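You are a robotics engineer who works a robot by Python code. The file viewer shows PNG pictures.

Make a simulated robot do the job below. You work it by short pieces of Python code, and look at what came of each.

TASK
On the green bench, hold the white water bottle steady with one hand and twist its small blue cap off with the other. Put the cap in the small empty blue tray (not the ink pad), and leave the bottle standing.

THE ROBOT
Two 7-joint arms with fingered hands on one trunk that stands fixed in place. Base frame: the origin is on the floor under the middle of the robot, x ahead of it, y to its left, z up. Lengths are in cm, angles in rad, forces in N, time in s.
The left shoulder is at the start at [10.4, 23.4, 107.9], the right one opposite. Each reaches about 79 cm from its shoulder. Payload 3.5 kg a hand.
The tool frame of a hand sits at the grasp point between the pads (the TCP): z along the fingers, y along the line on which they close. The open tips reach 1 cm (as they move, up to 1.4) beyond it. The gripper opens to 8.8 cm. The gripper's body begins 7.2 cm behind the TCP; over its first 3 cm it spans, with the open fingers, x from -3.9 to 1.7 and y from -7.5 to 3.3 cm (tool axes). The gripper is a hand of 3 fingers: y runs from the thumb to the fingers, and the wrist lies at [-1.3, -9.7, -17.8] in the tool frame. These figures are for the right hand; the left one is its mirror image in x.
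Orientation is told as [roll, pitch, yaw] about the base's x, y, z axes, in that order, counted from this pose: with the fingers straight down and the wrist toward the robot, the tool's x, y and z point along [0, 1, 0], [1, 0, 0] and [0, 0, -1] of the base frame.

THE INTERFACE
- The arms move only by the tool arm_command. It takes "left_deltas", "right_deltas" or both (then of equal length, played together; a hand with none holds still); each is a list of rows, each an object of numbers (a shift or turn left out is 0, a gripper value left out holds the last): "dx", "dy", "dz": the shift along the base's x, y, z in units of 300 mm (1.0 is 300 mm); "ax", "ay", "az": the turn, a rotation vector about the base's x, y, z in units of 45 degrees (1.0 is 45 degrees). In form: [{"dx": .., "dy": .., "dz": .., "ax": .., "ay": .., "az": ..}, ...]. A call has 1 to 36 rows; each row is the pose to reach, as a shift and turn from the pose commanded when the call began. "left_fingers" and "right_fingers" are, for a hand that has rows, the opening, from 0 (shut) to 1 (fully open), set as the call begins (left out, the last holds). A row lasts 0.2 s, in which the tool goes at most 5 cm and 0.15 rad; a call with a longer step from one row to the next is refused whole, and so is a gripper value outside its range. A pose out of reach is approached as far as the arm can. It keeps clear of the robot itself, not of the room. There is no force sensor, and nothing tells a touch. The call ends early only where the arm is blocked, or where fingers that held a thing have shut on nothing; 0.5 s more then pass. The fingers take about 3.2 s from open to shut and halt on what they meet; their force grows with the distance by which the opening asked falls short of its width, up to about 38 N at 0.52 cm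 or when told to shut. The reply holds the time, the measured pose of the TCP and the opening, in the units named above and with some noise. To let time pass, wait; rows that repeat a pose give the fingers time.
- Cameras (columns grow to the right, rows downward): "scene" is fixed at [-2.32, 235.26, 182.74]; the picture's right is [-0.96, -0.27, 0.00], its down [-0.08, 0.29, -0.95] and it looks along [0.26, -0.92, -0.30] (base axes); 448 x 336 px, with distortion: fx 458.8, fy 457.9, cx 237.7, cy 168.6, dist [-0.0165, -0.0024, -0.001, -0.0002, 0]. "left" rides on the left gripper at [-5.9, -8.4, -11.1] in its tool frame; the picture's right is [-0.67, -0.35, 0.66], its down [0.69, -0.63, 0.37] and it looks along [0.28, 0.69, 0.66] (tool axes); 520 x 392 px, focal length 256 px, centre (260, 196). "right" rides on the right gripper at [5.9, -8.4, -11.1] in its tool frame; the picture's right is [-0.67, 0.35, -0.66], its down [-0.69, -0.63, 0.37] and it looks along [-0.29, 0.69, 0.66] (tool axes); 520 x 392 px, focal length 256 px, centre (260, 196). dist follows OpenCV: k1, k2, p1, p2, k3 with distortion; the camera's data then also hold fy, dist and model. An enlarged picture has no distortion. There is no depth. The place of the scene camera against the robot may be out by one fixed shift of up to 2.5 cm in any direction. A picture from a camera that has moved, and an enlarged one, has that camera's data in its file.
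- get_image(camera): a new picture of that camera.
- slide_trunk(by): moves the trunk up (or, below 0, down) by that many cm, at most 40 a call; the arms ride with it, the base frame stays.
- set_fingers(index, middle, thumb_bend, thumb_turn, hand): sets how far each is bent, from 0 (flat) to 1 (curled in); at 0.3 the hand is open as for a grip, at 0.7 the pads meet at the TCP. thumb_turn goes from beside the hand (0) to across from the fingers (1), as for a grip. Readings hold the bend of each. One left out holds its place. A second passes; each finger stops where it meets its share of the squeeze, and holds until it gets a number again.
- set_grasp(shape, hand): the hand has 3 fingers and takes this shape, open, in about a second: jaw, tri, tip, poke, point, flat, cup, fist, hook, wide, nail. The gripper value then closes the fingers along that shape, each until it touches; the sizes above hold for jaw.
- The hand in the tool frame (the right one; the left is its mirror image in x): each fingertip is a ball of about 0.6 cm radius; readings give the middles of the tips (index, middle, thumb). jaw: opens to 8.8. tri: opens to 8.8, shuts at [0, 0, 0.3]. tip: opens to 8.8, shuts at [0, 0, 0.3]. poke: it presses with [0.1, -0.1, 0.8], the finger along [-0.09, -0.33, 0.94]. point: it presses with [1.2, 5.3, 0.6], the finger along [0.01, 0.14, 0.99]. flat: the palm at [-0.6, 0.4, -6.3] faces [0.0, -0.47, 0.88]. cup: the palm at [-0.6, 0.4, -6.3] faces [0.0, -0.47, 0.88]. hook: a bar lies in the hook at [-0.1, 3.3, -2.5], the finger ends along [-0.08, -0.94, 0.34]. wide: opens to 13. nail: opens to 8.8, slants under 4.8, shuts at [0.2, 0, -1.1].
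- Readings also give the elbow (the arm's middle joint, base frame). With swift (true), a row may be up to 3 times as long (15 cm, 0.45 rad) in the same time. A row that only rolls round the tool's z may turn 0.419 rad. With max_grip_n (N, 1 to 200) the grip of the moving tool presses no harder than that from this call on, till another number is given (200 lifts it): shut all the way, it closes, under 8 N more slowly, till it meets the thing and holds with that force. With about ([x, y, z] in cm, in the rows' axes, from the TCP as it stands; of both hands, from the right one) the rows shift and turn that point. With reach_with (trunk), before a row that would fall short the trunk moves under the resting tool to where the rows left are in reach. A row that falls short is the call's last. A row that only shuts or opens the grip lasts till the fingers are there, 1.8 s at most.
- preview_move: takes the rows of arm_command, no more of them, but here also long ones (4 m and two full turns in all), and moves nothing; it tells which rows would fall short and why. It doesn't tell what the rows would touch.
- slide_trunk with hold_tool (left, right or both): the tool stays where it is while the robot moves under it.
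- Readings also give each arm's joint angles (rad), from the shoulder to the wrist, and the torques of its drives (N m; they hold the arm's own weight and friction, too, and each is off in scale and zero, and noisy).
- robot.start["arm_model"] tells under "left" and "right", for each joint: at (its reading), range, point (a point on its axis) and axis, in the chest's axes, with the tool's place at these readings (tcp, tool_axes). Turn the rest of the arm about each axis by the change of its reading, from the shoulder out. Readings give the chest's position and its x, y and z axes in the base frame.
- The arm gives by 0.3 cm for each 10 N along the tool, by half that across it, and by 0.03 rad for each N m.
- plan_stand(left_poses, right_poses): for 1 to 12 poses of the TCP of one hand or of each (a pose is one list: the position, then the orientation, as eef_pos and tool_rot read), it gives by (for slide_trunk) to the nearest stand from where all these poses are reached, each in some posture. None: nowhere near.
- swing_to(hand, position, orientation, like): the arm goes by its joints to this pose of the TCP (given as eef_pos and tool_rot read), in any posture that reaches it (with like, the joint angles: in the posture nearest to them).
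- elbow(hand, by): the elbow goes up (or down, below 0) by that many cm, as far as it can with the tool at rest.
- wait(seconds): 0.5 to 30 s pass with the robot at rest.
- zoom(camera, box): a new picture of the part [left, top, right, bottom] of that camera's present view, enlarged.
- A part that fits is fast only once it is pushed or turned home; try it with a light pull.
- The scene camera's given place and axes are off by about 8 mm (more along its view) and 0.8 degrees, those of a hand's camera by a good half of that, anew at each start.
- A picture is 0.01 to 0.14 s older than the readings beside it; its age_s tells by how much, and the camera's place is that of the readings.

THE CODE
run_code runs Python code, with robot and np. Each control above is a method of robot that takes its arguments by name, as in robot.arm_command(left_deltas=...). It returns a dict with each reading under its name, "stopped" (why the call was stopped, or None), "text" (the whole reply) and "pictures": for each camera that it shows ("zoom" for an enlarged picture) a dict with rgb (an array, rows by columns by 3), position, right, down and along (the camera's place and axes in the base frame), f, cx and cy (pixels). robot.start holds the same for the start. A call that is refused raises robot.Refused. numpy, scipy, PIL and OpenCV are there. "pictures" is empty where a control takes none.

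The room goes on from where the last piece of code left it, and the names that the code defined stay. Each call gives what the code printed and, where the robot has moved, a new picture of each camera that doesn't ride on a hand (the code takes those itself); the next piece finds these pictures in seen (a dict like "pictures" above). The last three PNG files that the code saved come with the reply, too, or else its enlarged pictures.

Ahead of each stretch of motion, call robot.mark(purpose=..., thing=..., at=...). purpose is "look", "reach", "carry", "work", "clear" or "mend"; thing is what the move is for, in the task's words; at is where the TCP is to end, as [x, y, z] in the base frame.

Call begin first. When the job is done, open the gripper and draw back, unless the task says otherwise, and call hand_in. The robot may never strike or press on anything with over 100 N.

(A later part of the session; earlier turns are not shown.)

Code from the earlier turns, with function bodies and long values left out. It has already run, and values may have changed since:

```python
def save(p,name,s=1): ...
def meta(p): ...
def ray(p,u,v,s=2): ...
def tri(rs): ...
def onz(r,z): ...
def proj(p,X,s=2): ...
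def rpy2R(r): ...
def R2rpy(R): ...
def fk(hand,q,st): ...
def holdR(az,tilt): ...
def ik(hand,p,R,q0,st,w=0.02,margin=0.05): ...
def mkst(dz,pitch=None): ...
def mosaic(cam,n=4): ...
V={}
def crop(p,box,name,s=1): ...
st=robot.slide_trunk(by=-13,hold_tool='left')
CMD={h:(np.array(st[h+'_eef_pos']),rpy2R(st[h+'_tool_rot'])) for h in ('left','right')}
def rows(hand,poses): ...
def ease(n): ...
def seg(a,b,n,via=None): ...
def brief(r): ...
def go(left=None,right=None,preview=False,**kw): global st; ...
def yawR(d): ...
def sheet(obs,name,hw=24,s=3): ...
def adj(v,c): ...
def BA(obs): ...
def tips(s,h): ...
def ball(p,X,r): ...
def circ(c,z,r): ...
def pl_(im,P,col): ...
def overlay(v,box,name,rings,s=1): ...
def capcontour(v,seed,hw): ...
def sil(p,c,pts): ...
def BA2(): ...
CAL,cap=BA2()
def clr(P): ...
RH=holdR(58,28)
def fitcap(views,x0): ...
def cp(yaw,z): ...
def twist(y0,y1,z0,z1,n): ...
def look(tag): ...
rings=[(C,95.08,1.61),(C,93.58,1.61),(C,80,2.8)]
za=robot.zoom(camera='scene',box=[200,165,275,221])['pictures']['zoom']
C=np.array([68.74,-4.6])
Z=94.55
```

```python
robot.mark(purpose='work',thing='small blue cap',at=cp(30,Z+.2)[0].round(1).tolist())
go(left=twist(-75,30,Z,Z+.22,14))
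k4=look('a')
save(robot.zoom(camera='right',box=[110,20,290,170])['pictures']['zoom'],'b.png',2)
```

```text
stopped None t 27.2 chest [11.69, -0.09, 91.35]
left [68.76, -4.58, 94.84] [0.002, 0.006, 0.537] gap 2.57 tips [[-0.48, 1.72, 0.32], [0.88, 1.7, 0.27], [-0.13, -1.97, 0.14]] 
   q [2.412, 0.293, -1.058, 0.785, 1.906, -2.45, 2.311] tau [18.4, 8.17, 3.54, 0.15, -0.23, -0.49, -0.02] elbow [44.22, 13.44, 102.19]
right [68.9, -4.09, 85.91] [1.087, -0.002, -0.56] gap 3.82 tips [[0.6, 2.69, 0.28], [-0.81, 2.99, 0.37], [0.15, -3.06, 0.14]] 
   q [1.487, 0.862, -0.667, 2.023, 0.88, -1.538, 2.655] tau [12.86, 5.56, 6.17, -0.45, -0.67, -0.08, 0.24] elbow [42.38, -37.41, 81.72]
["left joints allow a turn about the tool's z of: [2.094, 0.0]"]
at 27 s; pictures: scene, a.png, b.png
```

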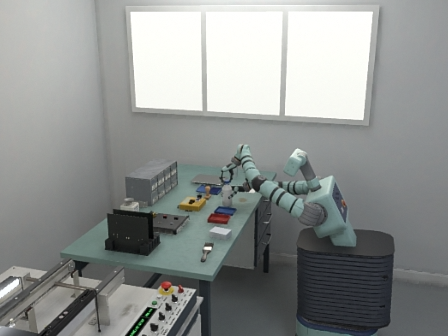

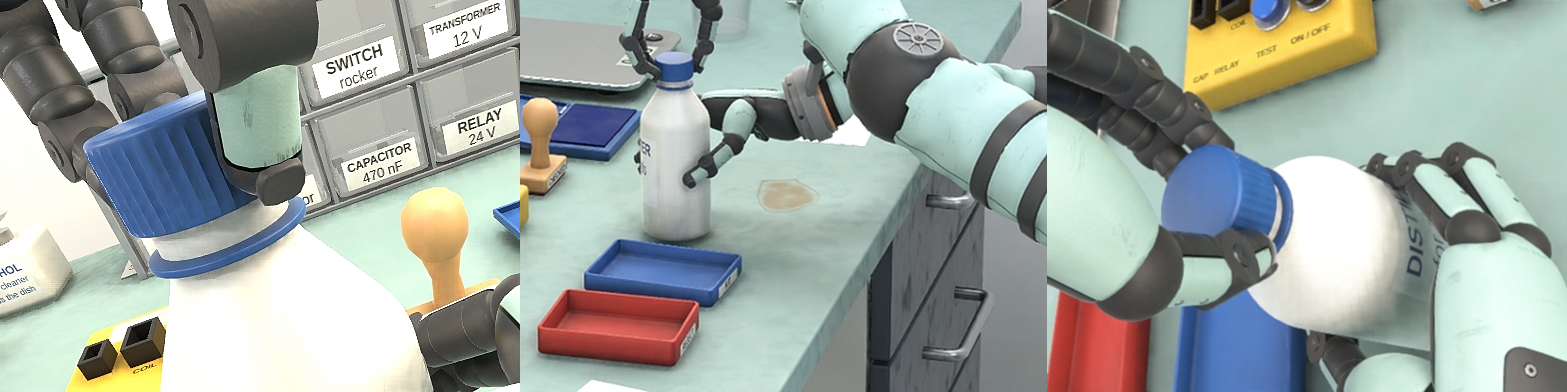

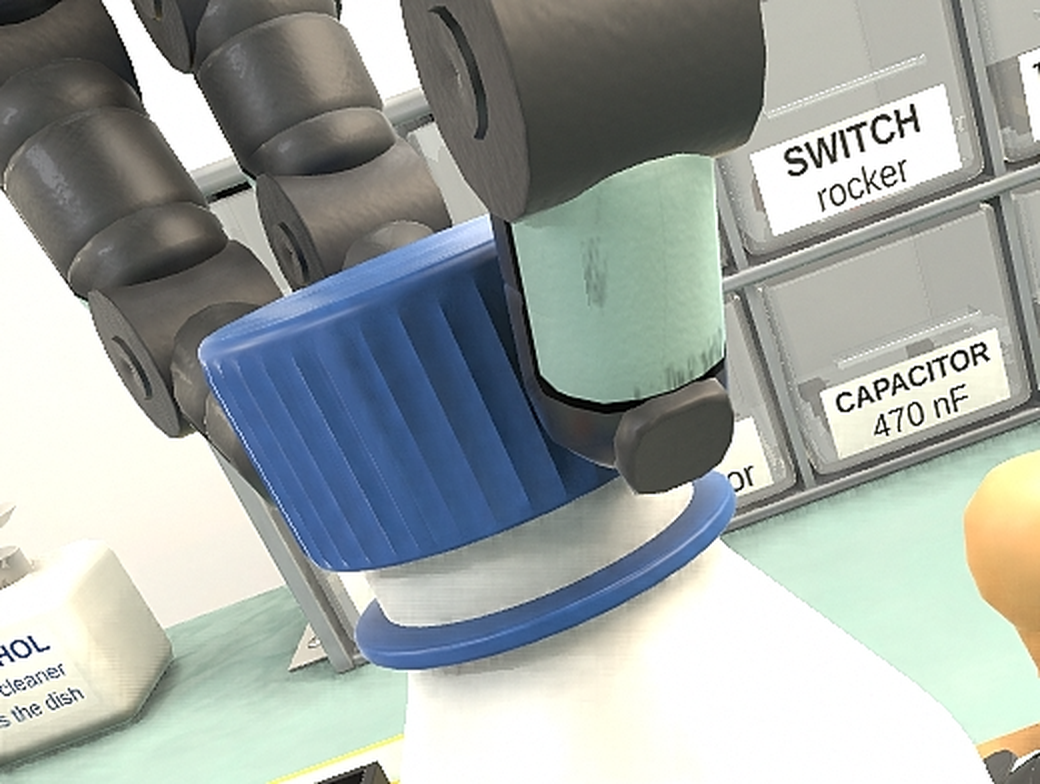

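```python
def stroke(Z0,Z1):
    robot.mark(purpose='work',thing='small blue cap',at=cp(30,Z1)[0].round(1).tolist())
    go(left=[CMD['left']],left_fingers=0.55)
    assert st['stopped'] is None and st['left_finger_gap']>4.4
    go(left=twist(30,-75,CMD['left'][0][2],Z0,10))
    assert st['stopped'] is None
    go(left=[CMD['left']],left_fingers=0,max_grip_n=12)
    look('a')
    assert st['stopped'] is None and 2.2<st['left_finger_gap']<3.0
    go(left=twist(-75,30,Z0,Z1,14))
    look('b')
    save(robot.zoom(camera='right',box=[110,20,290,170])['pictures']['zoom'],'c.png',2)
stroke(94.68,94.93)
```

```text
stopped None t 29.3 chest [11.69, -0.06, 91.35]
left [68.63, -4.51, 94.88] [0.004, 0.005, 0.535] gap 4.76 tips [[-0.45, 3.0, 0.47], [0.88, 2.92, 0.34], [0.01, -3.16, 0.16]] 
   q [2.409, 0.298, -1.058, 0.796, 1.908, -2.452, 2.316] tau [17.57, 7.32, 3.53, -0.03, -0.19, -0.15, 0.02] elbow [44.19, 13.64, 102.24]
right [68.92, -4.07, 85.89] [1.087, 0.002, -0.56] gap 3.82 tips [[0.47, 2.85, 0.27], [-0.95, 3.02, 0.26], [0.31, -2.94, 0.21]] 
   q [1.487, 0.862, -0.667, 2.021, 0.883, -1.538, 2.656] tau [14.08, 5.32, 6.18, 0.81, -0.65, 0.05, 0.09] elbow [42.38, -37.41, 81.72]
["left joints allow a turn about the tool's z of: [2.094, 0.0]"]
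stopped None t 32.0 chest [11.69, -0.03, 91.34]
left [68.29, -4.52, 94.68] [-0.001, 0.0, -1.301] gap 4.76 tips [[-0.45, 3.0, 0.47], [0.88, 2.92, 0.34], [0.01, -3.16, 0.16]] 
   q [2.161, 0.394, -0.469, 0.805, 1.998, -2.035, 0.227] tau [18.4, 6.52, 2.97, 4.25, 0.12, 0.46, 0.0] elbow [47.2, 19.07, 96.88]
right [68.91, -4.05, 85.9] [1.087, 0.002, -0.56] gap 3.8 tips [[0.47, 2.85, 0.27], [-0.95, 3.02, 0.26], [0.12, -2.99, 0.17]] 
   q [1.487, 0.862, -0.665, 2.021, 0.883, -1.538, 2.656] tau [13.94, 5.7, 6.26, 0.62, -0.49, 0.02, 0.05] elbow [42.38, -37.41, 81.72]
["left joints allow a turn about the tool's z of: [0.175, -1.92]"]
stopped None t 33.6 chest [11.69, -0.03, 91.35]
left [68.3, -4.53, 94.68] [-0.001, 0.0, -1.299] gap 2.67 tips [[-0.51, 1.82, 0.34], [1.0, 1.85, 0.24], [-0.06, -1.92, 0.21]] 
   q [2.161, 0.394, -0.469, 0.805, 1.997, -2.033, 0.227] tau [18.12, 7.14, 3.06, 4.15, 0.11, 0.15, 0.01] elbow [47.2, 19.07, 96.88]
right [68.91, -4.02, 85.91] [1.087, 0.0, -0.56] gap 3.77 tips [[0.58, 2.74, 0.28], [-0.95, 3.02, 0.26], [0.0, -2.99, 0.21]] 
   q [1.489, 0.862, -0.667, 2.021, 0.881, -1.539, 2.656] tau [13.17, 5.99, 6.07, 0.13, -0.66, -0.08, 0.06] elbow [42.38, -37.41, 81.72]
["left joints allow a turn about the tool's z of: [0.175, -1.92]"]
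stopped None t 36.9 chest [11.69, -0.13, 91.47]
left [68.72, -4.6, 95.01] [-0.002, 0.003, 0.533] gap 2.42 tips [[-0.55, 1.76, 0.43], [0.92, 1.91, 0.22], [-0.06, -1.92, 0.21]] 
   q [2.403, 0.297, -1.04, 0.801, 1.897, -2.461, 2.32] tau [17.35, 7.38, 3.53, -0.01, -0.19, -0.32, -0.09] elbow [44.41, 13.83, 102.08]
right [68.9, -4.06, 85.91] [1.087, -0.002, -0.56] gap 3.78 tips [[0.58, 2.74, 0.28], [-0.82, 3.04, 0.27], [0.0, -2.99, 0.21]] 
   q [1.485, 0.86, -0.668, 2.021, 0.878, -1.536, 2.655] tau [13.55, 5.07, 6.22, 0.14, -0.72, -0.1, 0.19] elbow [42.63, -37.49, 81.78]
["left joints allow a turn about the tool's z of: [1.92, 0.0]"]
at 37 s; pictures: scene, a.png, b.png, c.png
```

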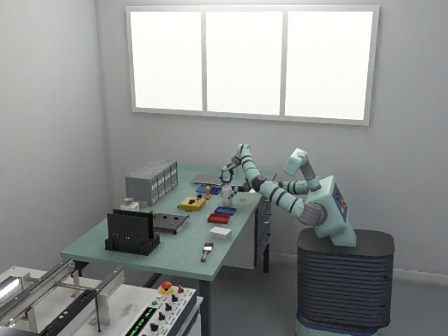

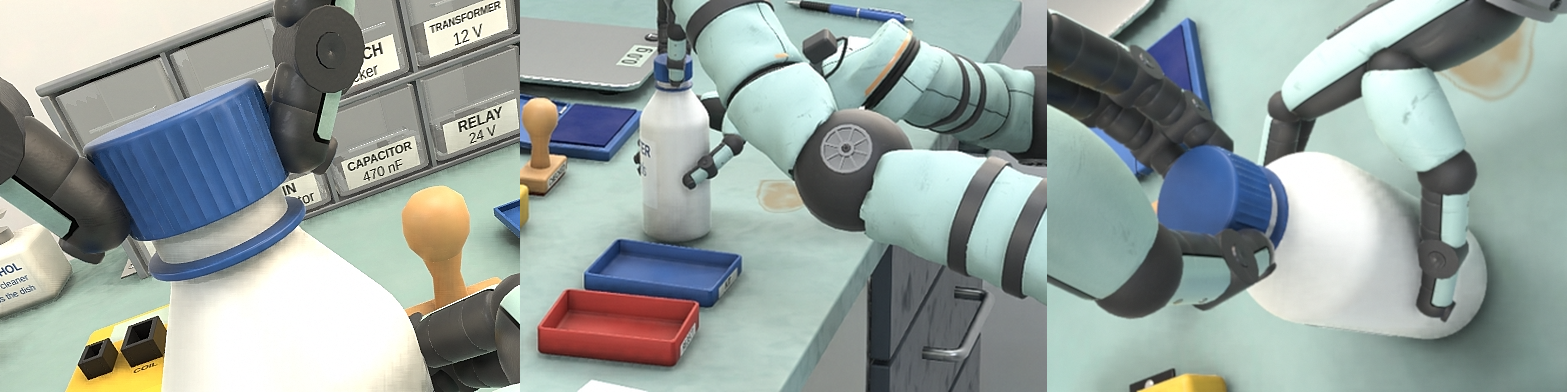

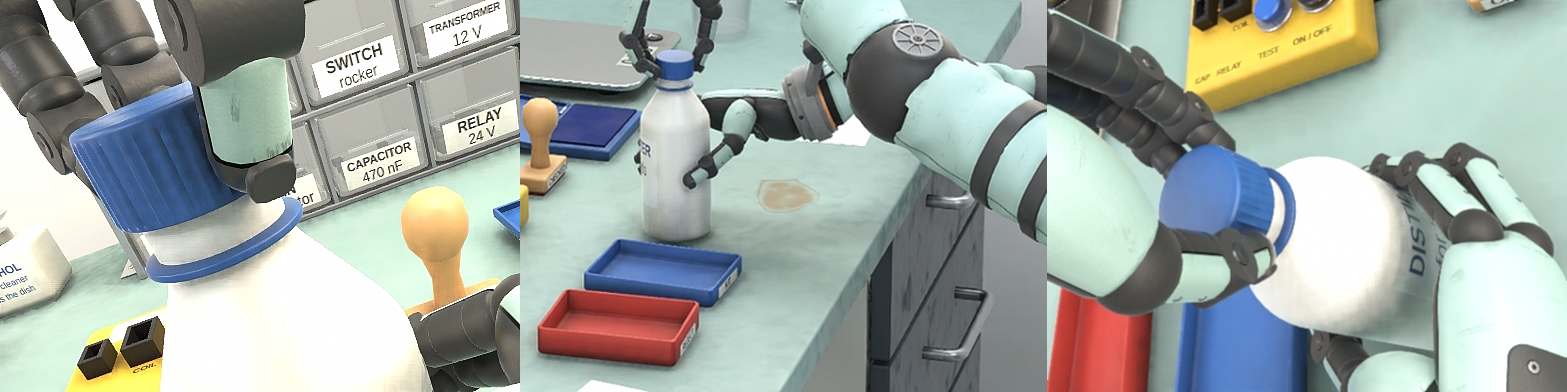

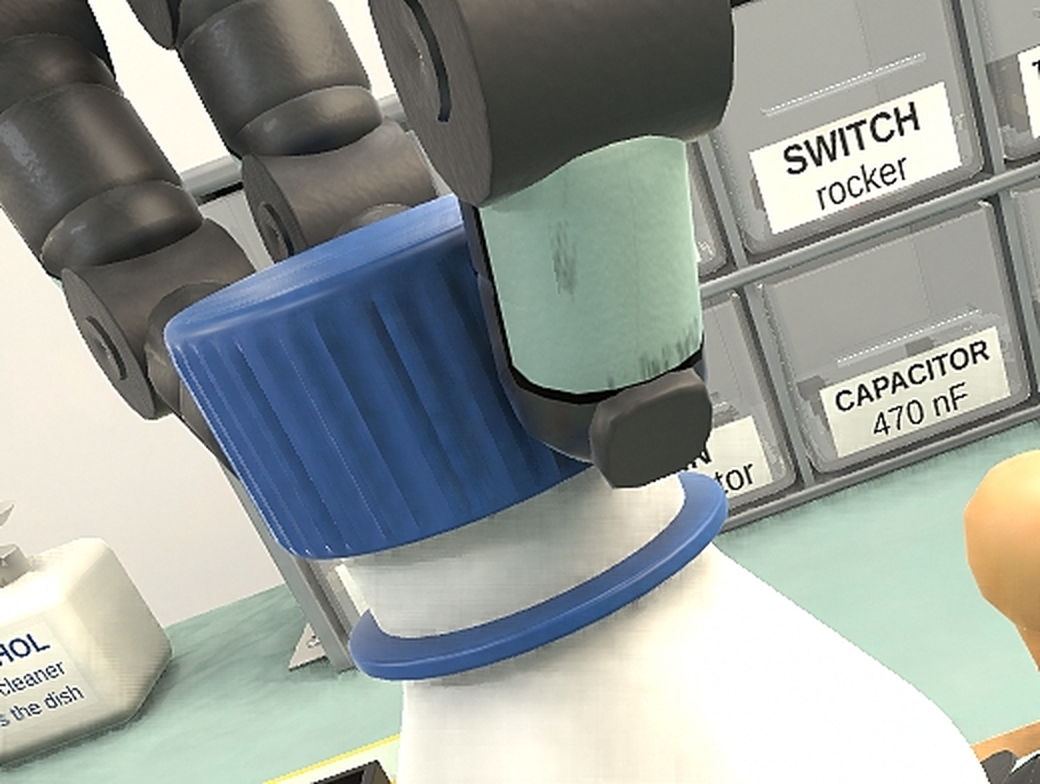

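```python
robot.mark(purpose='work',thing='small blue cap',at=cp(30,95.4)[0].round(1).tolist())
go(left=[cp(30,95.15),cp(30,95.4)])
look('a');save(robot.zoom(camera='right',box=[110,20,290,170])['pictures']['zoom'],'c.png',2)
```

```text
stopped None t 37.6 chest [11.7, -0.14, 91.47]
left [68.47, -4.61, 95.35] [0.0, 0.003, 0.532] gap 2.54 tips [[-0.54, 1.72, 0.31], [0.92, 1.91, 0.22], [-0.06, -1.92, 0.21]] 
   q [2.412, 0.295, -1.037, 0.789, 1.901, -2.464, 2.314] tau [17.66, 8.65, 3.56, 0.69, -0.19, -0.37, -0.01] elbow [44.05, 13.57, 102.13]
right [68.9, -4.08, 85.91] [1.087, -0.002, -0.56] gap 3.78 tips [[0.58, 2.74, 0.28], [-0.82, 3.04, 0.27], [0.0, -2.99, 0.21]] 
   q [1.485, 0.862, -0.668, 2.021, 0.878, -1.536, 2.655] tau [13.29, 5.07, 6.41, 0.29, -0.75, -0.07, 0.17] elbow [42.63, -37.49, 81.78]
["left joints allow a turn about the tool's z of: [1.92, 0.0]"]
at 38 s; pictures: scene, a.png, c.png
```

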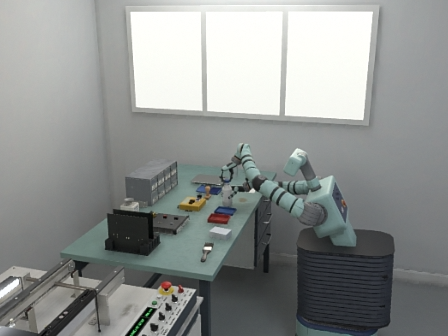

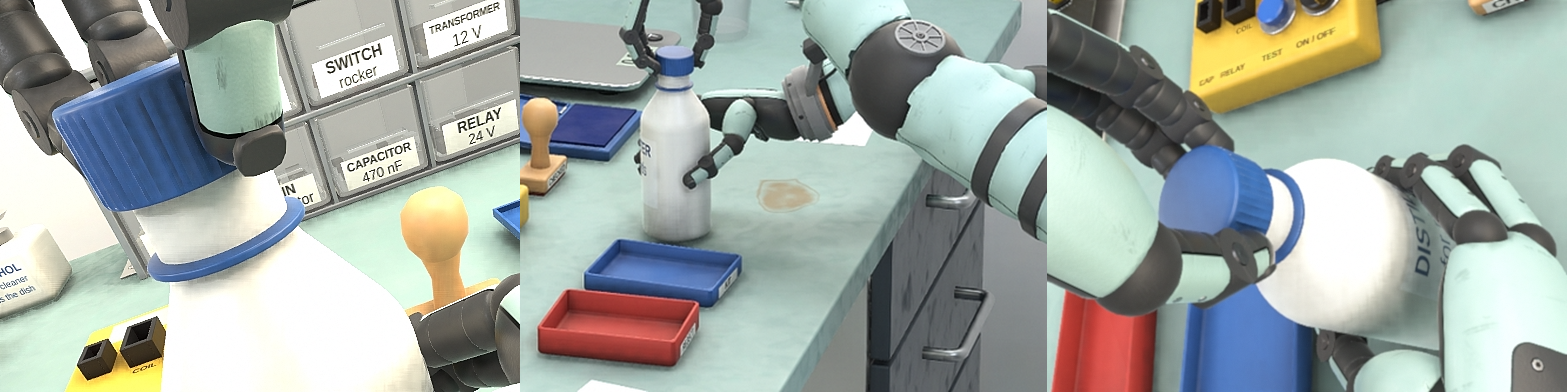

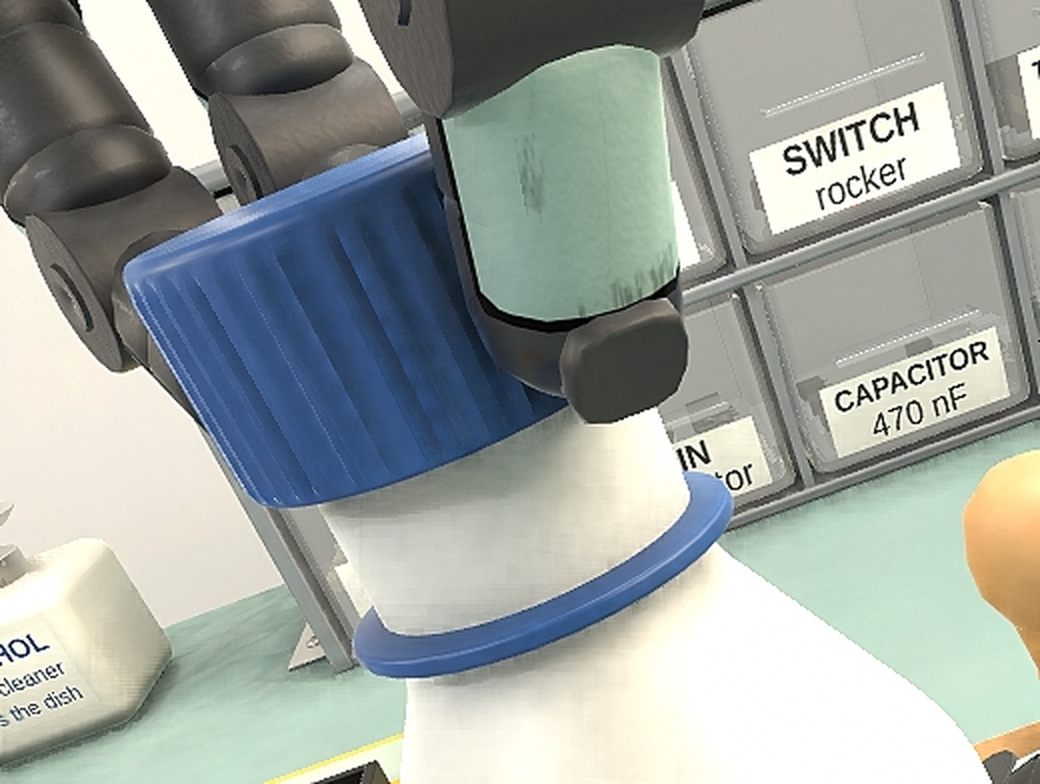

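```python
from scipy.interpolate import PchipInterpolator
TR=np.array([66.4,6.05])
p0=CMD['left'][0]
kt=[0,3,5,10,14,20]
kp=np.array([[*p0,30],[p0[0],p0[1],97.3,30],[p0[0]-.2,p0[1]+1.2,98.3,22],[66.9,4.6,96.5,-18],[*TR,89.5,-30],[*TR,81.65,-30]])
S=PchipInterpolator(kt,kp)(np.arange(1,21))
S[-3:,2]=[83.6,82.4,81.65];S[-6:-3,2]=[87.9,86.4,85.0]
pl=[(s[:3],yawR(s[3])) for s in S]
rc=np.array(st['right_eef_pos'])+RH@np.array([5.9,-8.4,-11.1])
q=np.array(st['left_joint angles'])
for p,R in pl:
    q,e=ik('left',p,R,q,st);P=fk('left',q,st)[2]
    print(p.round(1),'camdist',np.linalg.norm(p+R@np.array([-5.9,-8.4,-11.1])-rc).round(1),'elbow',P[3].round(0),clr(P))
go(left=pl,preview=True)
# tray floor height from the inner far-left corner
print(tri([ray(adj('R0',CAL),148,337,1),ray(adj('R3',CAL),224,702,.55)]),tri([ray(adj('L0',CAL),1657,445,1),ray(adj('R3',CAL),415,657,.55)]))
```

```text
[68.8 -4.7 96.1] camdist 15.2 elbow [ 44.  13. 102.] 23.5
[68.8 -4.7 96.7] camdist 15.6 elbow [ 44.  13. 103.] 23.9
[68.8 -4.7 97.3] camdist 16.1 elbow [ 44.  12. 103.] 24.3
[68.8 -4.3 97.9] camdist 16.1 elbow [ 44.  13. 103.] 24.3
[68.6 -3.5 98.3] camdist 15.4 elbow [ 45.  15. 103.] 23.8
[68.4 -2.2 98.2] camdist 14.3 elbow [ 46.  18. 102.] 22.8
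[68.  -0.3 98. ] camdist 13.0 elbow [ 47.  21. 101.] 21.2
[67.6  1.7 97.6] camdist 12.5 elbow [47. 25. 99.] 19.5
[67.2  3.5 97.1] camdist 12.9 elbow [47. 27. 97.] 17.8
[66.9  4.6 96.5] camdist 13.4 elbow [47. 28. 96.] 16.5
[66.7  5.2 95.3] camdist 13.3 elbow [47. 29. 95.] 15.1
[66.6  5.6 93.4] camdist 12.8 elbow [47. 30. 93.] 13.3
[66.4  5.9 91.3] camdist 12.2 elbow [47. 31. 91.] 11.5
[66.4  6.  89.5] camdist 11.7 elbow [47. 31. 89.] 10.2
[66.4  6.  87.9] camdist 11.2 elbow [47. 31. 88.] 9.2
[66.4  6.  86.4] camdist 11.0 elbow [46. 31. 87.] 8.4
[66.4  6.  85. ] camdist 10.9 elbow [46. 32. 86.] 7.7
[66.4  6.  83.6] camdist 11.0 elbow [46. 32. 85.] 7.1
[66.4  6.  82.4] camdist 11.3 elbow [46. 32. 84.] 6.5
[66.4  6.  81.6] camdist 11.5 elbow [46. 32. 83.] 6.2
every row is in reach
left fingertips at the last pose, as now bent (base frame): [[67.5, 4.8, 81.4], [68.3, 6.0, 81.4], [64.5, 7.1, 81.5]]
(array([69.79,  7.35, 83.11]), [0.16, 0.16]) (array([71.26,  2.22, 80.7 ]), [0.08, 0.08])
at 38 s; pictures: scene
```

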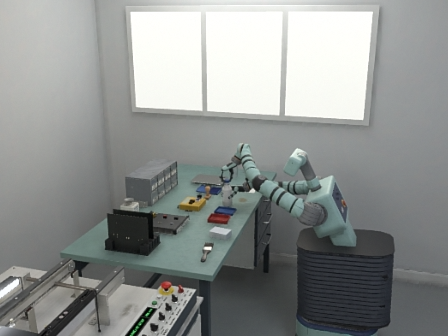

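```python
A=adj('L0',CAL);print('edge',[onz(ray(A,*uv,s=1),80) for uv in ((2080,784),(1798,1000),(1040,1540))])
S=PchipInterpolator([0,3,5,10,14,17],np.r_[kp[:5],[[*TR,85.5,-30]]])(np.arange(1,18))
S[-3:,2]=[87.8,86.4,85.5];S[:,3]=np.where(S[:,3]<0,S[:,3]*25/30,S[:,3])
pl=[(s[:3],yawR(s[3])) for s in S]
robot.mark(purpose='carry',thing='small blue cap',at=[66.4,6.05,81.3])
go(left=pl)
V['L7']=mosaic('left');V['L7']['st']=st
V['R7']=mosaic('right');V['R7']['st']=st
save(V['L7'],'a.png',.5);save(V['R7'],'b.png',.5)
save(robot.zoom(camera='scene',box=[190,160,320,258])['pictures']['zoom'],'c.png',2.5)
```

```text
edge [array([52.04,  4.86, 80.  ]), array([51.68, 14.82, 80.  ]), array([51.54, 51.52, 80.  ])]
Traceback (most recent call last):
  File "code28", line 6, in <module>
    go(left=pl)
    ~~^^^^^^^^^
  File "code10", line 30, in go
    st=robot.arm_command(**a,**kw)
Refused: row 7 steps farther than a row can; nothing moved
at 38 s; pictures: scene
```

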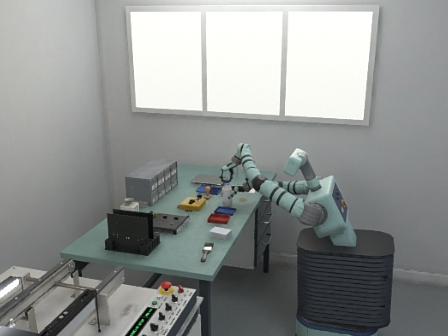

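```python
S[:,3]=[30,30,29,24,16.5,8.5,.5,-7.5,-14.5,-20,-23.5,-25,-25,-25,-25,-25,-25]
pl=[(s[:3],yawR(s[3])) for s in S]
print(min(np.linalg.norm(p+R@np.array([-5.9,-8.4,-11.1])-rc) for p,R in pl))
robot.mark(purpose='carry',thing='small blue cap',at=[66.4,6.05,81.3])
go(left=pl)
V['L7']=mosaic('left');V['L7']['st']=st
V['R7']=mosaic('right');V['R7']['st']=st
save(V['L7'],'a.png',.5);save(V['R7'],'b.png',.5)
save(robot.zoom(camera='scene',box=[190,160,320,258])['pictures']['zoom'],'c.png',2.5)
```

```text
10.003152682672324
stopped None t 42.1 chest [11.64, -0.13, 91.34]
left [66.38, 6.2, 85.49] [-0.001, 0.001, -0.426] gap 2.48 tips [[-0.48, 1.74, 0.45], [0.92, 1.91, 0.22], [-0.06, -1.92, 0.21]] 
   q [1.756, 0.745, -0.576, 1.67, 1.703, -2.077, 1.311] tau [16.3, 5.54, 4.43, 2.0, -0.11, 0.23, -0.01] elbow [46.15, 32.28, 87.71]
right [68.94, -4.05, 85.79] [1.087, 0.002, -0.56] gap 3.78 tips [[0.57, 2.77, 0.31], [-0.9, 3.03, 0.25], [0.01, -3.04, 0.19]] 
   q [1.489, 0.862, -0.665, 2.021, 0.885, -1.539, 2.656] tau [13.84, 5.01, 6.29, 0.78, -0.62, 0.02, 0.07] elbow [42.74, -37.52, 81.8]
["left joints allow a turn about the tool's z of: [1.745, -1.745]"]
at 42 s; pictures: scene, a.png, b.png, c.png
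```

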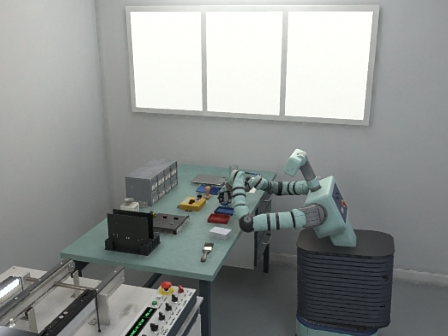

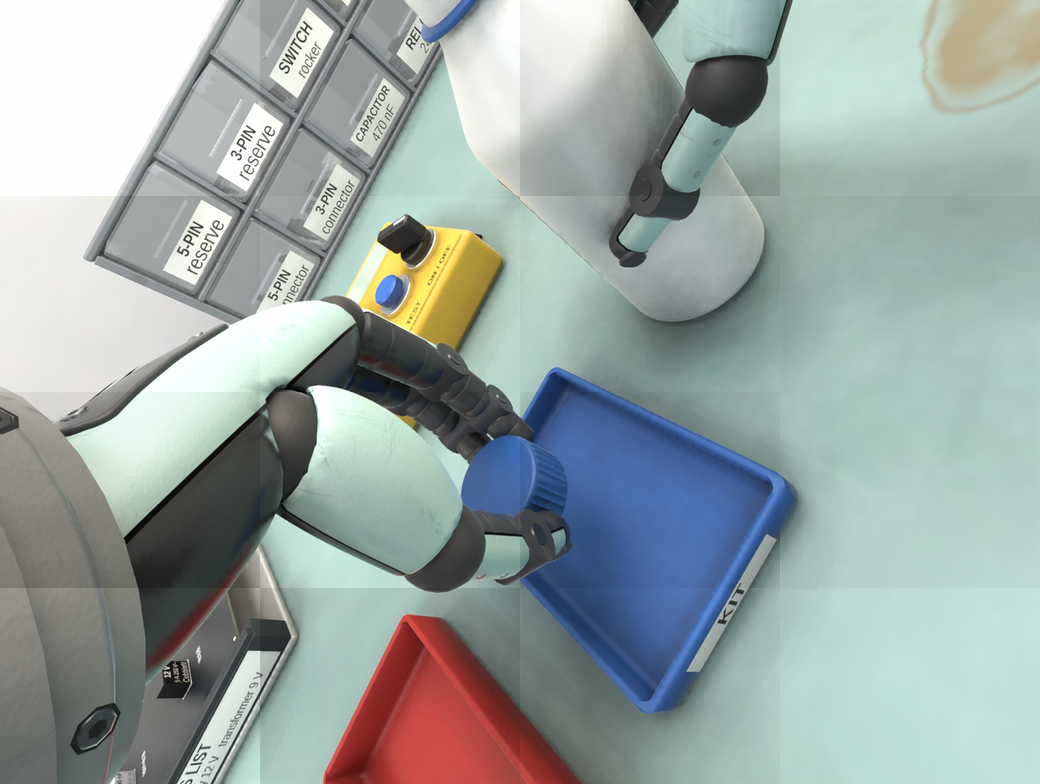

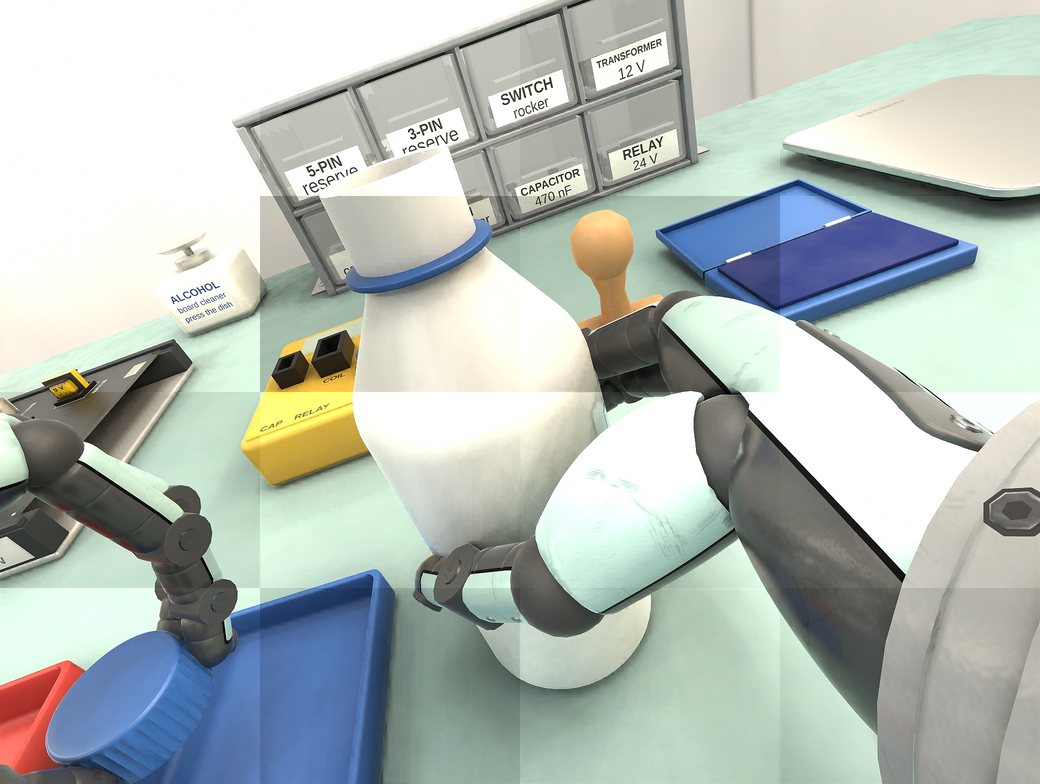

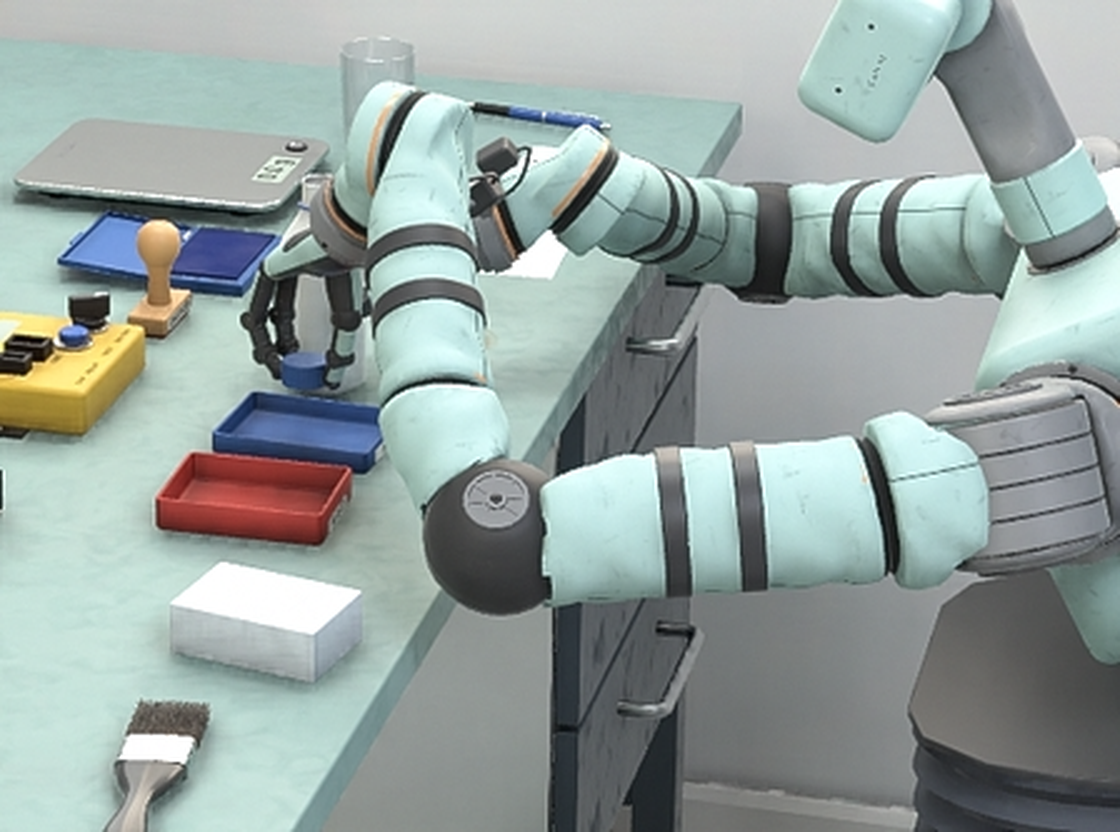

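```python
AL,AR,A0=adj('L7',CAL),adj('R7',CAL),adj('L0',CAL)
print('floor FR',tri([ray(AL,571,389),ray(AR,376,603)]),'rim FR',tri([ray(AL,555,371),ray(AR,375,573)]))
print('rim',[onz(ray(AL,*uv),81.4) for uv in ((555,371),(781,481),(647,707))])
print('label',tri([ray(AL,775,540),ray(A0,1843,611,1)]),tri([ray(AL,700,672),ray(A0,1727,699,1)]))
im=AL['rgb'].copy();im2=AR['rgb'].copy()
for A,I in ((AL,im),(AR,im2)):
    for z,col in ((80,(255,0,0)),(80.5,(0,255,0))):
        pl_(I,proj(A,np.array([[61.2,2.7,z],[71.3,2.1,z],[71.65,9.35,z],[61.6,9.95,z]]),1),col)
crop({'rgb':im},(950,650,1700,1450),'a.png',1.3);crop({'rgb':im2},(300,1050,900,1568),'b.png',1.6)
```

```text
floor FR (array([72.59,  1.74, 97.08]), [0.33, 0.33]) rim FR (array([72.68,  1.69, 97.2 ]), [0.31, 0.31])
rim [array([-476.28,   81.09,   81.4 ]), array([440.85, -56.4 ,  81.4 ]), array([458.31, -18.74,  81.4 ])]
label (array([53.04,  6.84, 96.52]), [2.39, 2.39]) (array([53.25,  8.16, 96.44]), [3.85, 3.85])
at 42 s; pictures: a.png, b.png
```

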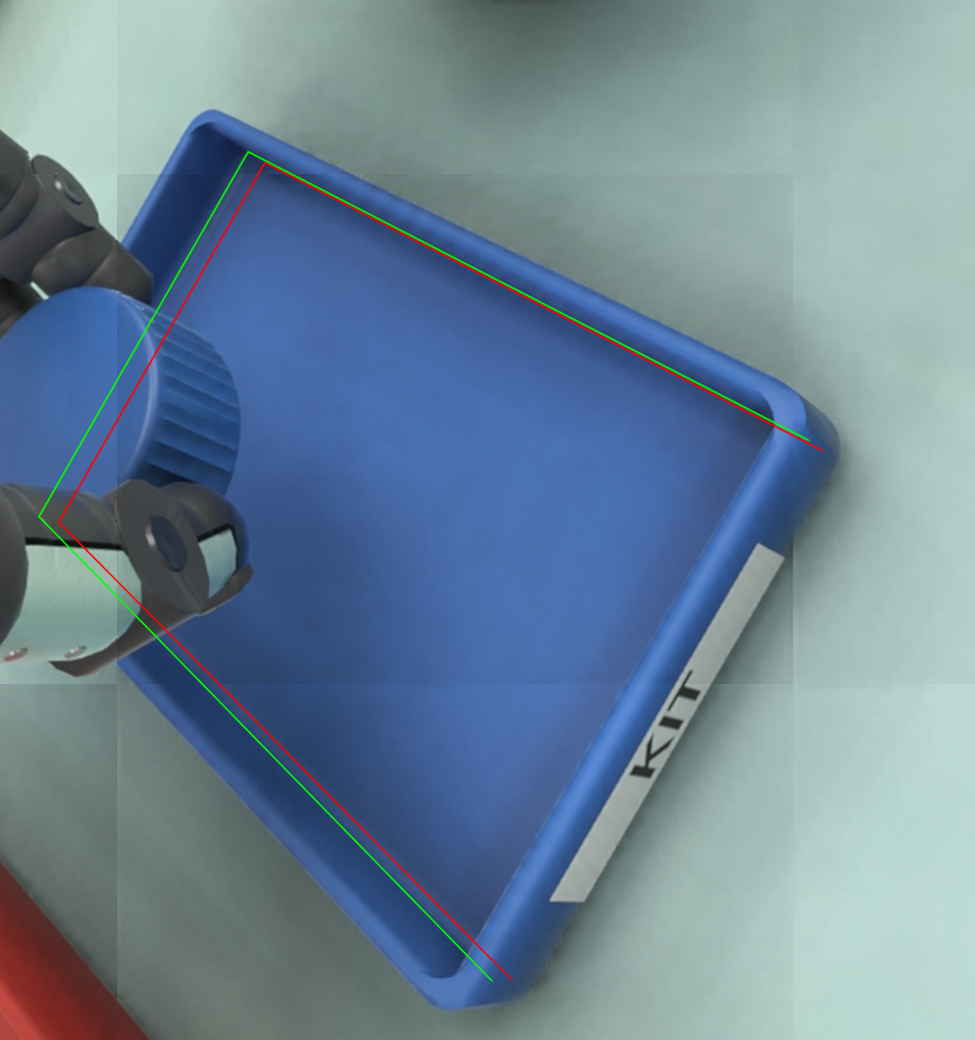

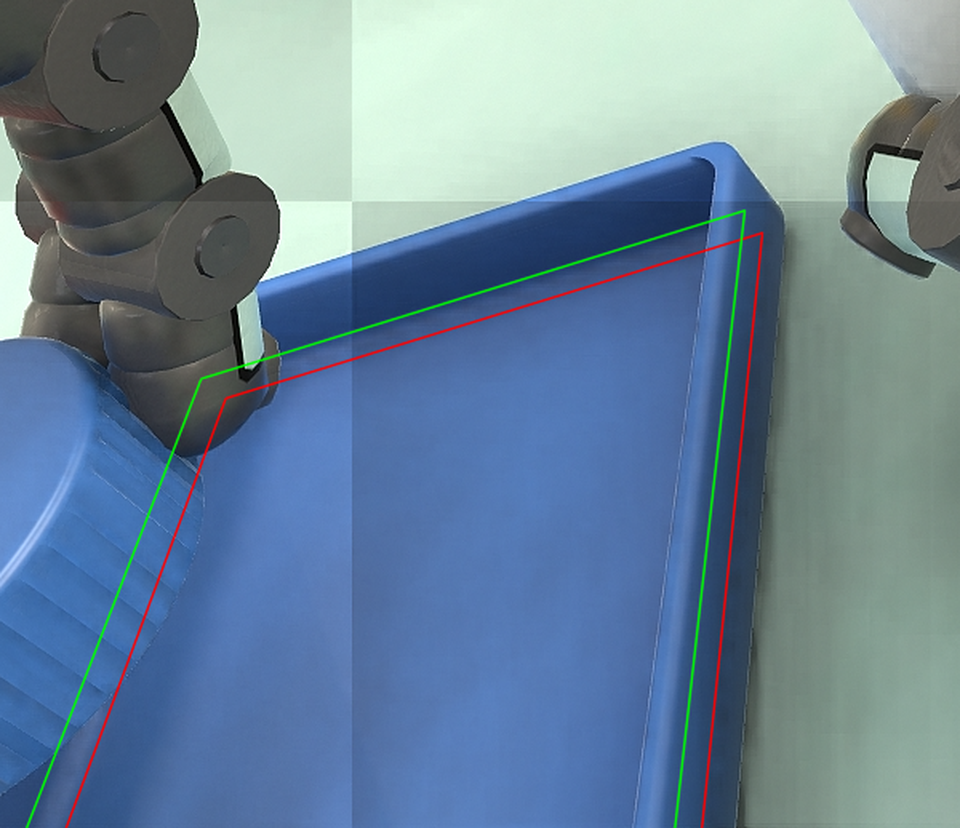

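```python
Rl=CMD['left'][1]
robot.mark(purpose='carry',thing='small blue cap',at=[66.4,6.0,81.1])
go(left=[([66.4,6.0,z],Rl) for z in (84.4,83.1,82.1,81.45,81.1)])
save(robot.zoom(camera='left',box=[180,150,420,330])['pictures']['zoom'],'a.png',1.5)
assert st['stopped'] is None and abs(st['left_eef_pos'][2]-81.1)<.35
robot.mark(purpose='clear',thing='small blue cap',at=[66.4,6.0,81.1])
go(left=[CMD['left']],left_fingers=0.52)
save(robot.zoom(camera='left',box=[180,150,420,330])['pictures']['zoom'],'b.png',1.5)
save(robot.get_image(camera='right')['pictures']['right'],'c.png',2)
```

```text
stopped None t 43.6 chest [11.61, 0.03, 91.27]
left [66.23, 6.15, 81.33] [-0.001, -0.003, -0.425] gap 2.49 tips [[-0.48, 1.74, 0.45], [0.92, 1.91, 0.22], [-0.06, -1.92, 0.21]] 
   q [1.653, 0.737, -0.583, 1.723, 1.597, -2.0, 1.279] tau [11.74, 5.18, 3.37, 1.54, 0.24, 0.02, -0.12] elbow [45.42, 32.83, 84.26]
right [68.9, -4.06, 85.8] [1.087, 0.002, -0.56] gap 3.78 tips [[0.57, 2.77, 0.31], [-0.9, 3.03, 0.25], [0.01, -3.04, 0.19]] 
   q [1.489, 0.862, -0.665, 2.021, 0.883, -1.538, 2.656] tau [14.1, 4.28, 6.29, 0.38, -0.73, 0.19, -0.02] elbow [42.74, -37.52, 81.8]
["left joints allow a turn about the tool's z of: [1.92, -1.396]"]
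stopped None t 45.1 chest [11.63, 0.05, 91.25]
left [66.13, 6.03, 81.33] [-0.001, -0.001, -0.425] gap 5.24 tips [[-0.49, 3.39, 0.27], [0.91, 3.2, 0.32], [0.04, -3.35, 0.21]] 
   q [1.655, 0.735, -0.586, 1.723, 1.597, -2.002, 1.279] tau [14.56, 5.41, 3.85, 1.21, 0.02, 0.02, -0.02] elbow [45.42, 32.83, 84.26]
right [68.91, -4.04, 85.8] [1.087, 0.002, -0.56] gap 3.78 tips [[0.57, 2.77, 0.31], [-0.9, 3.03, 0.25], [0.01, -3.04, 0.19]] 
   q [1.489, 0.862, -0.665, 2.021, 0.885, -1.539, 2.656] tau [14.01, 5.23, 6.48, 0.65, -0.68, 0.09, 0.1] elbow [42.58, -37.49, 81.53]
["left joints allow a turn about the tool's z of: [1.92, -1.396]"]
at 45 s; pictures: scene, a.png, b.png, c.png
```

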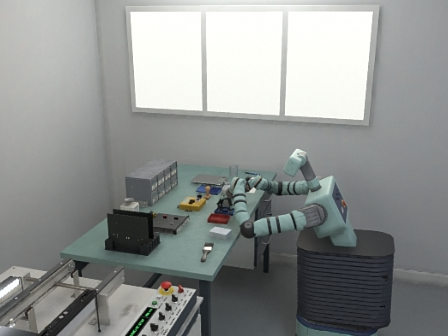

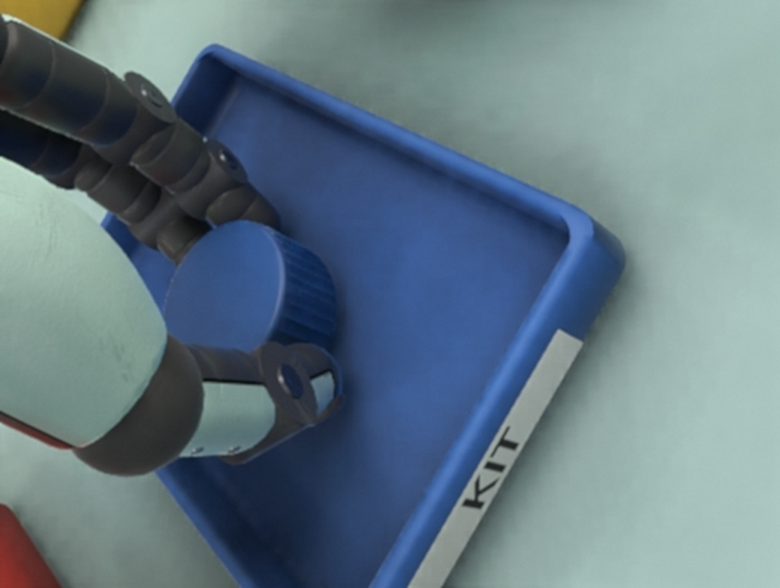

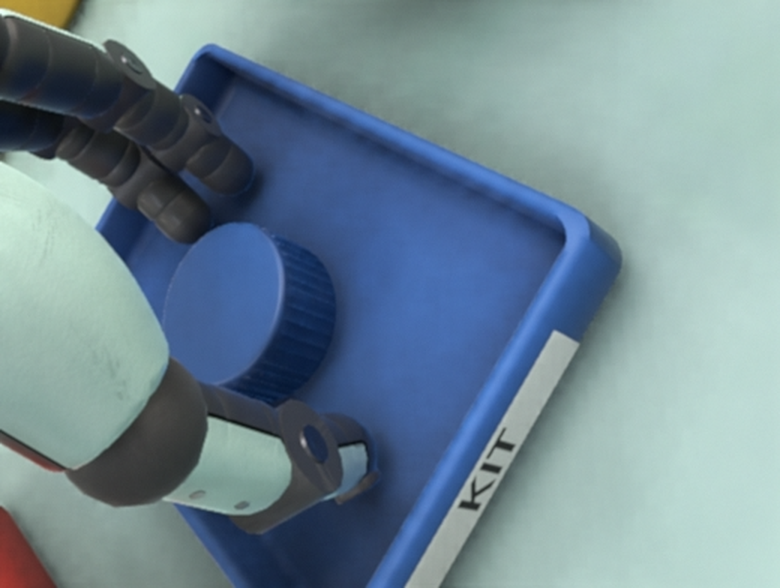

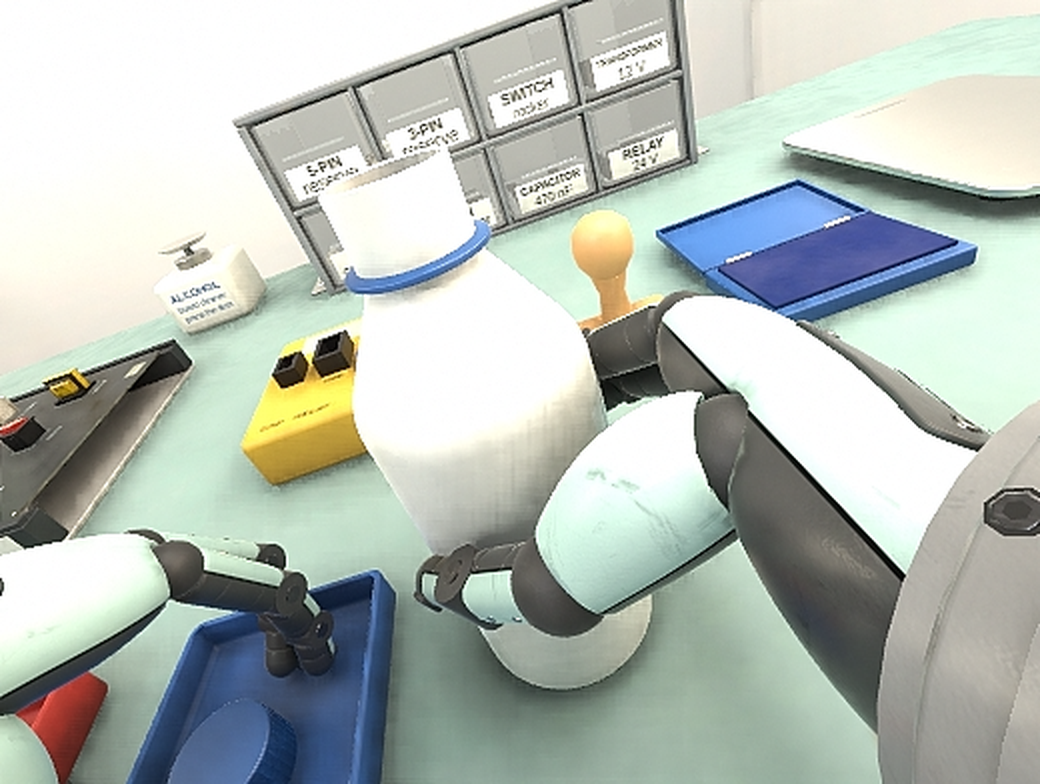

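```python
robot.mark(purpose='clear',thing='small blue cap and white water bottle',at=[63,11,94])
pl=seg(CMD['left'],([63,11,94],yawR(-20)),9,via=[66.4,6.0,90])
go(left=pl,right=[CMD['right']]*9,right_fingers=1.0)
save(robot.get_image(camera='left')['pictures']['left'],'a.png',2)
```

```text
stopped stopped in row 2 (left hand): the held thing left the tool; the commanded pose is now the measured one t 45.8 chest [11.64, 0.04, 91.25]
left [66.18, 6.24, 83.19] [0.0, 0.0, -0.418] gap 4.39 tips [[-0.48, 2.94, 0.27], [0.91, 2.92, 0.41], [0.06, -2.93, 0.16]] 
   q [1.703, 0.747, -0.59, 1.703, 1.648, -2.033, 1.307] tau [15.88, 5.81, 4.46, 1.5, -0.15, 0.18, -0.04] elbow [45.84, 32.66, 86.06]
right [68.95, -3.93, 85.92] [1.087, 0.002, -0.56] gap 5.05 tips [[0.49, 2.98, 0.29], [-0.92, 3.27, 0.27], [0.04, -3.44, 0.17]] 
   q [1.491, 0.862, -0.665, 2.021, 0.885, -1.541, 2.656] tau [13.11, 5.0, 6.06, 0.16, -0.39, -0.02, 0.02] elbow [42.49, -37.25, 81.76]
["left joints allow a turn about the tool's z of: [1.745, -1.92]", "right joints allow a turn about the tool's z of: [0.873, -6.109]", 'stopped in row 2 (left hand): the held thing left the tool; the commanded pose is now the measured one']
at 46 s; pictures: scene, a.png
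```

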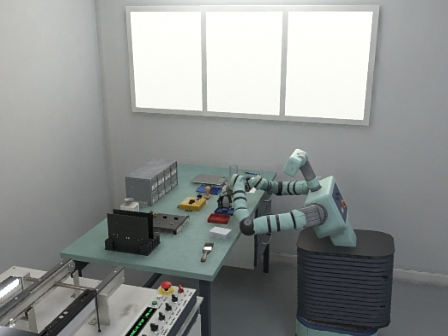

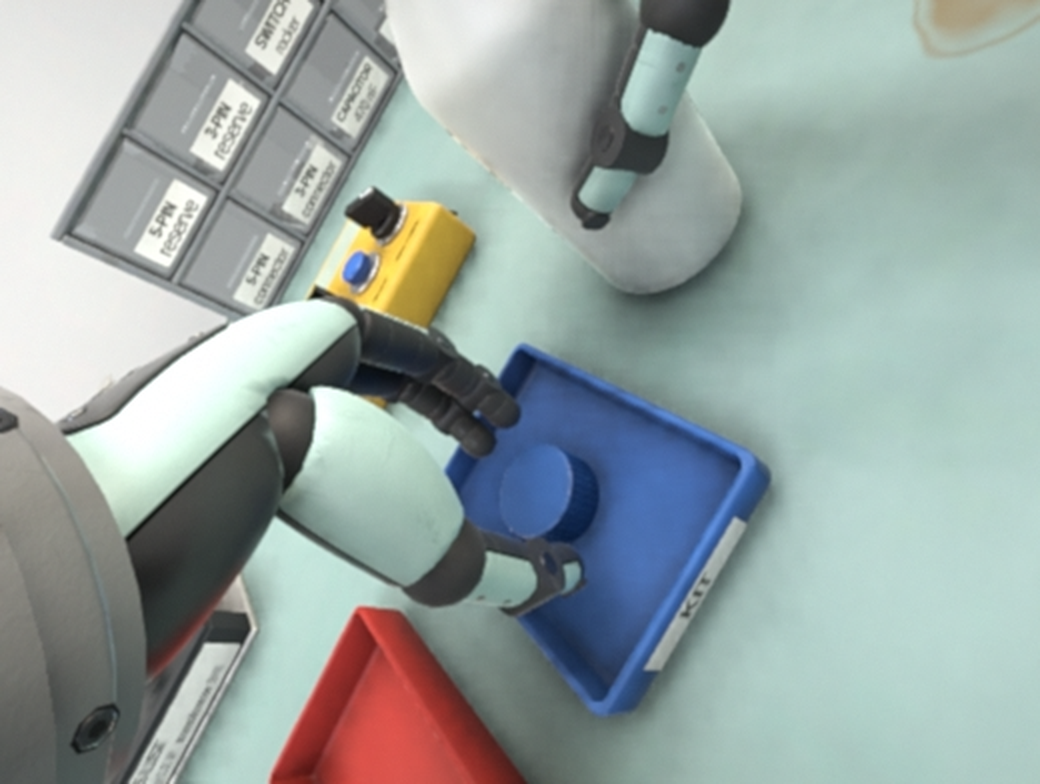

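```python
CMD={h:(np.array(st[h+'_eef_pos']),rpy2R(st[h+'_tool_rot'])) for h in ('left','right')}
robot.mark(purpose='clear',thing='small blue cap and white water bottle',at=[57,19,101])
pl=seg(CMD['left'],([57,19,101],yawR(-10)),11,via=[66,7,95])
go(left=pl,right=[CMD['right']]*11,right_fingers=1.0,left_fingers=1.0)
save(robot.get_image(camera='left')['pictures']['left'],'a.png',2)
save(robot.get_image(camera='right')['pictures']['right'],'b.png',2)
```

```text
stopped None t 49.4 chest [11.7, -0.1, 91.15]
left [57.0, 19.03, 100.96] [-0.003, -0.001, -0.176] gap 8.32 tips [[-0.48, 5.01, 0.17], [0.95, 4.98, 0.29], [0.06, -5.17, 0.06]] 
   q [2.133, 1.269, -0.672, 1.82, 2.377, -2.351, 1.721] tau [11.63, 3.02, 3.98, -1.67, -0.15, 0.06, 0.03] elbow [38.68, 42.42, 100.62]
right [68.8, -4.06, 85.86] [1.084, 0.002, -0.56] gap 8.71 tips [[0.5, 4.81, 0.26], [-0.87, 4.91, 0.36], [0.02, -5.02, 0.16]] 
   q [1.494, 0.867, -0.66, 2.028, 0.895, -1.548, 2.658] tau [13.73, 4.14, 5.42, 0.13, -0.41, 0.11, -0.03] elbow [42.54, -37.7, 81.89]
["left joints allow a turn about the tool's z of: [1.222, -1.222]", "right joints allow a turn about the tool's z of: [0.873, -6.109]"]
at 49 s; pictures: scene, a.png, b.png
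```

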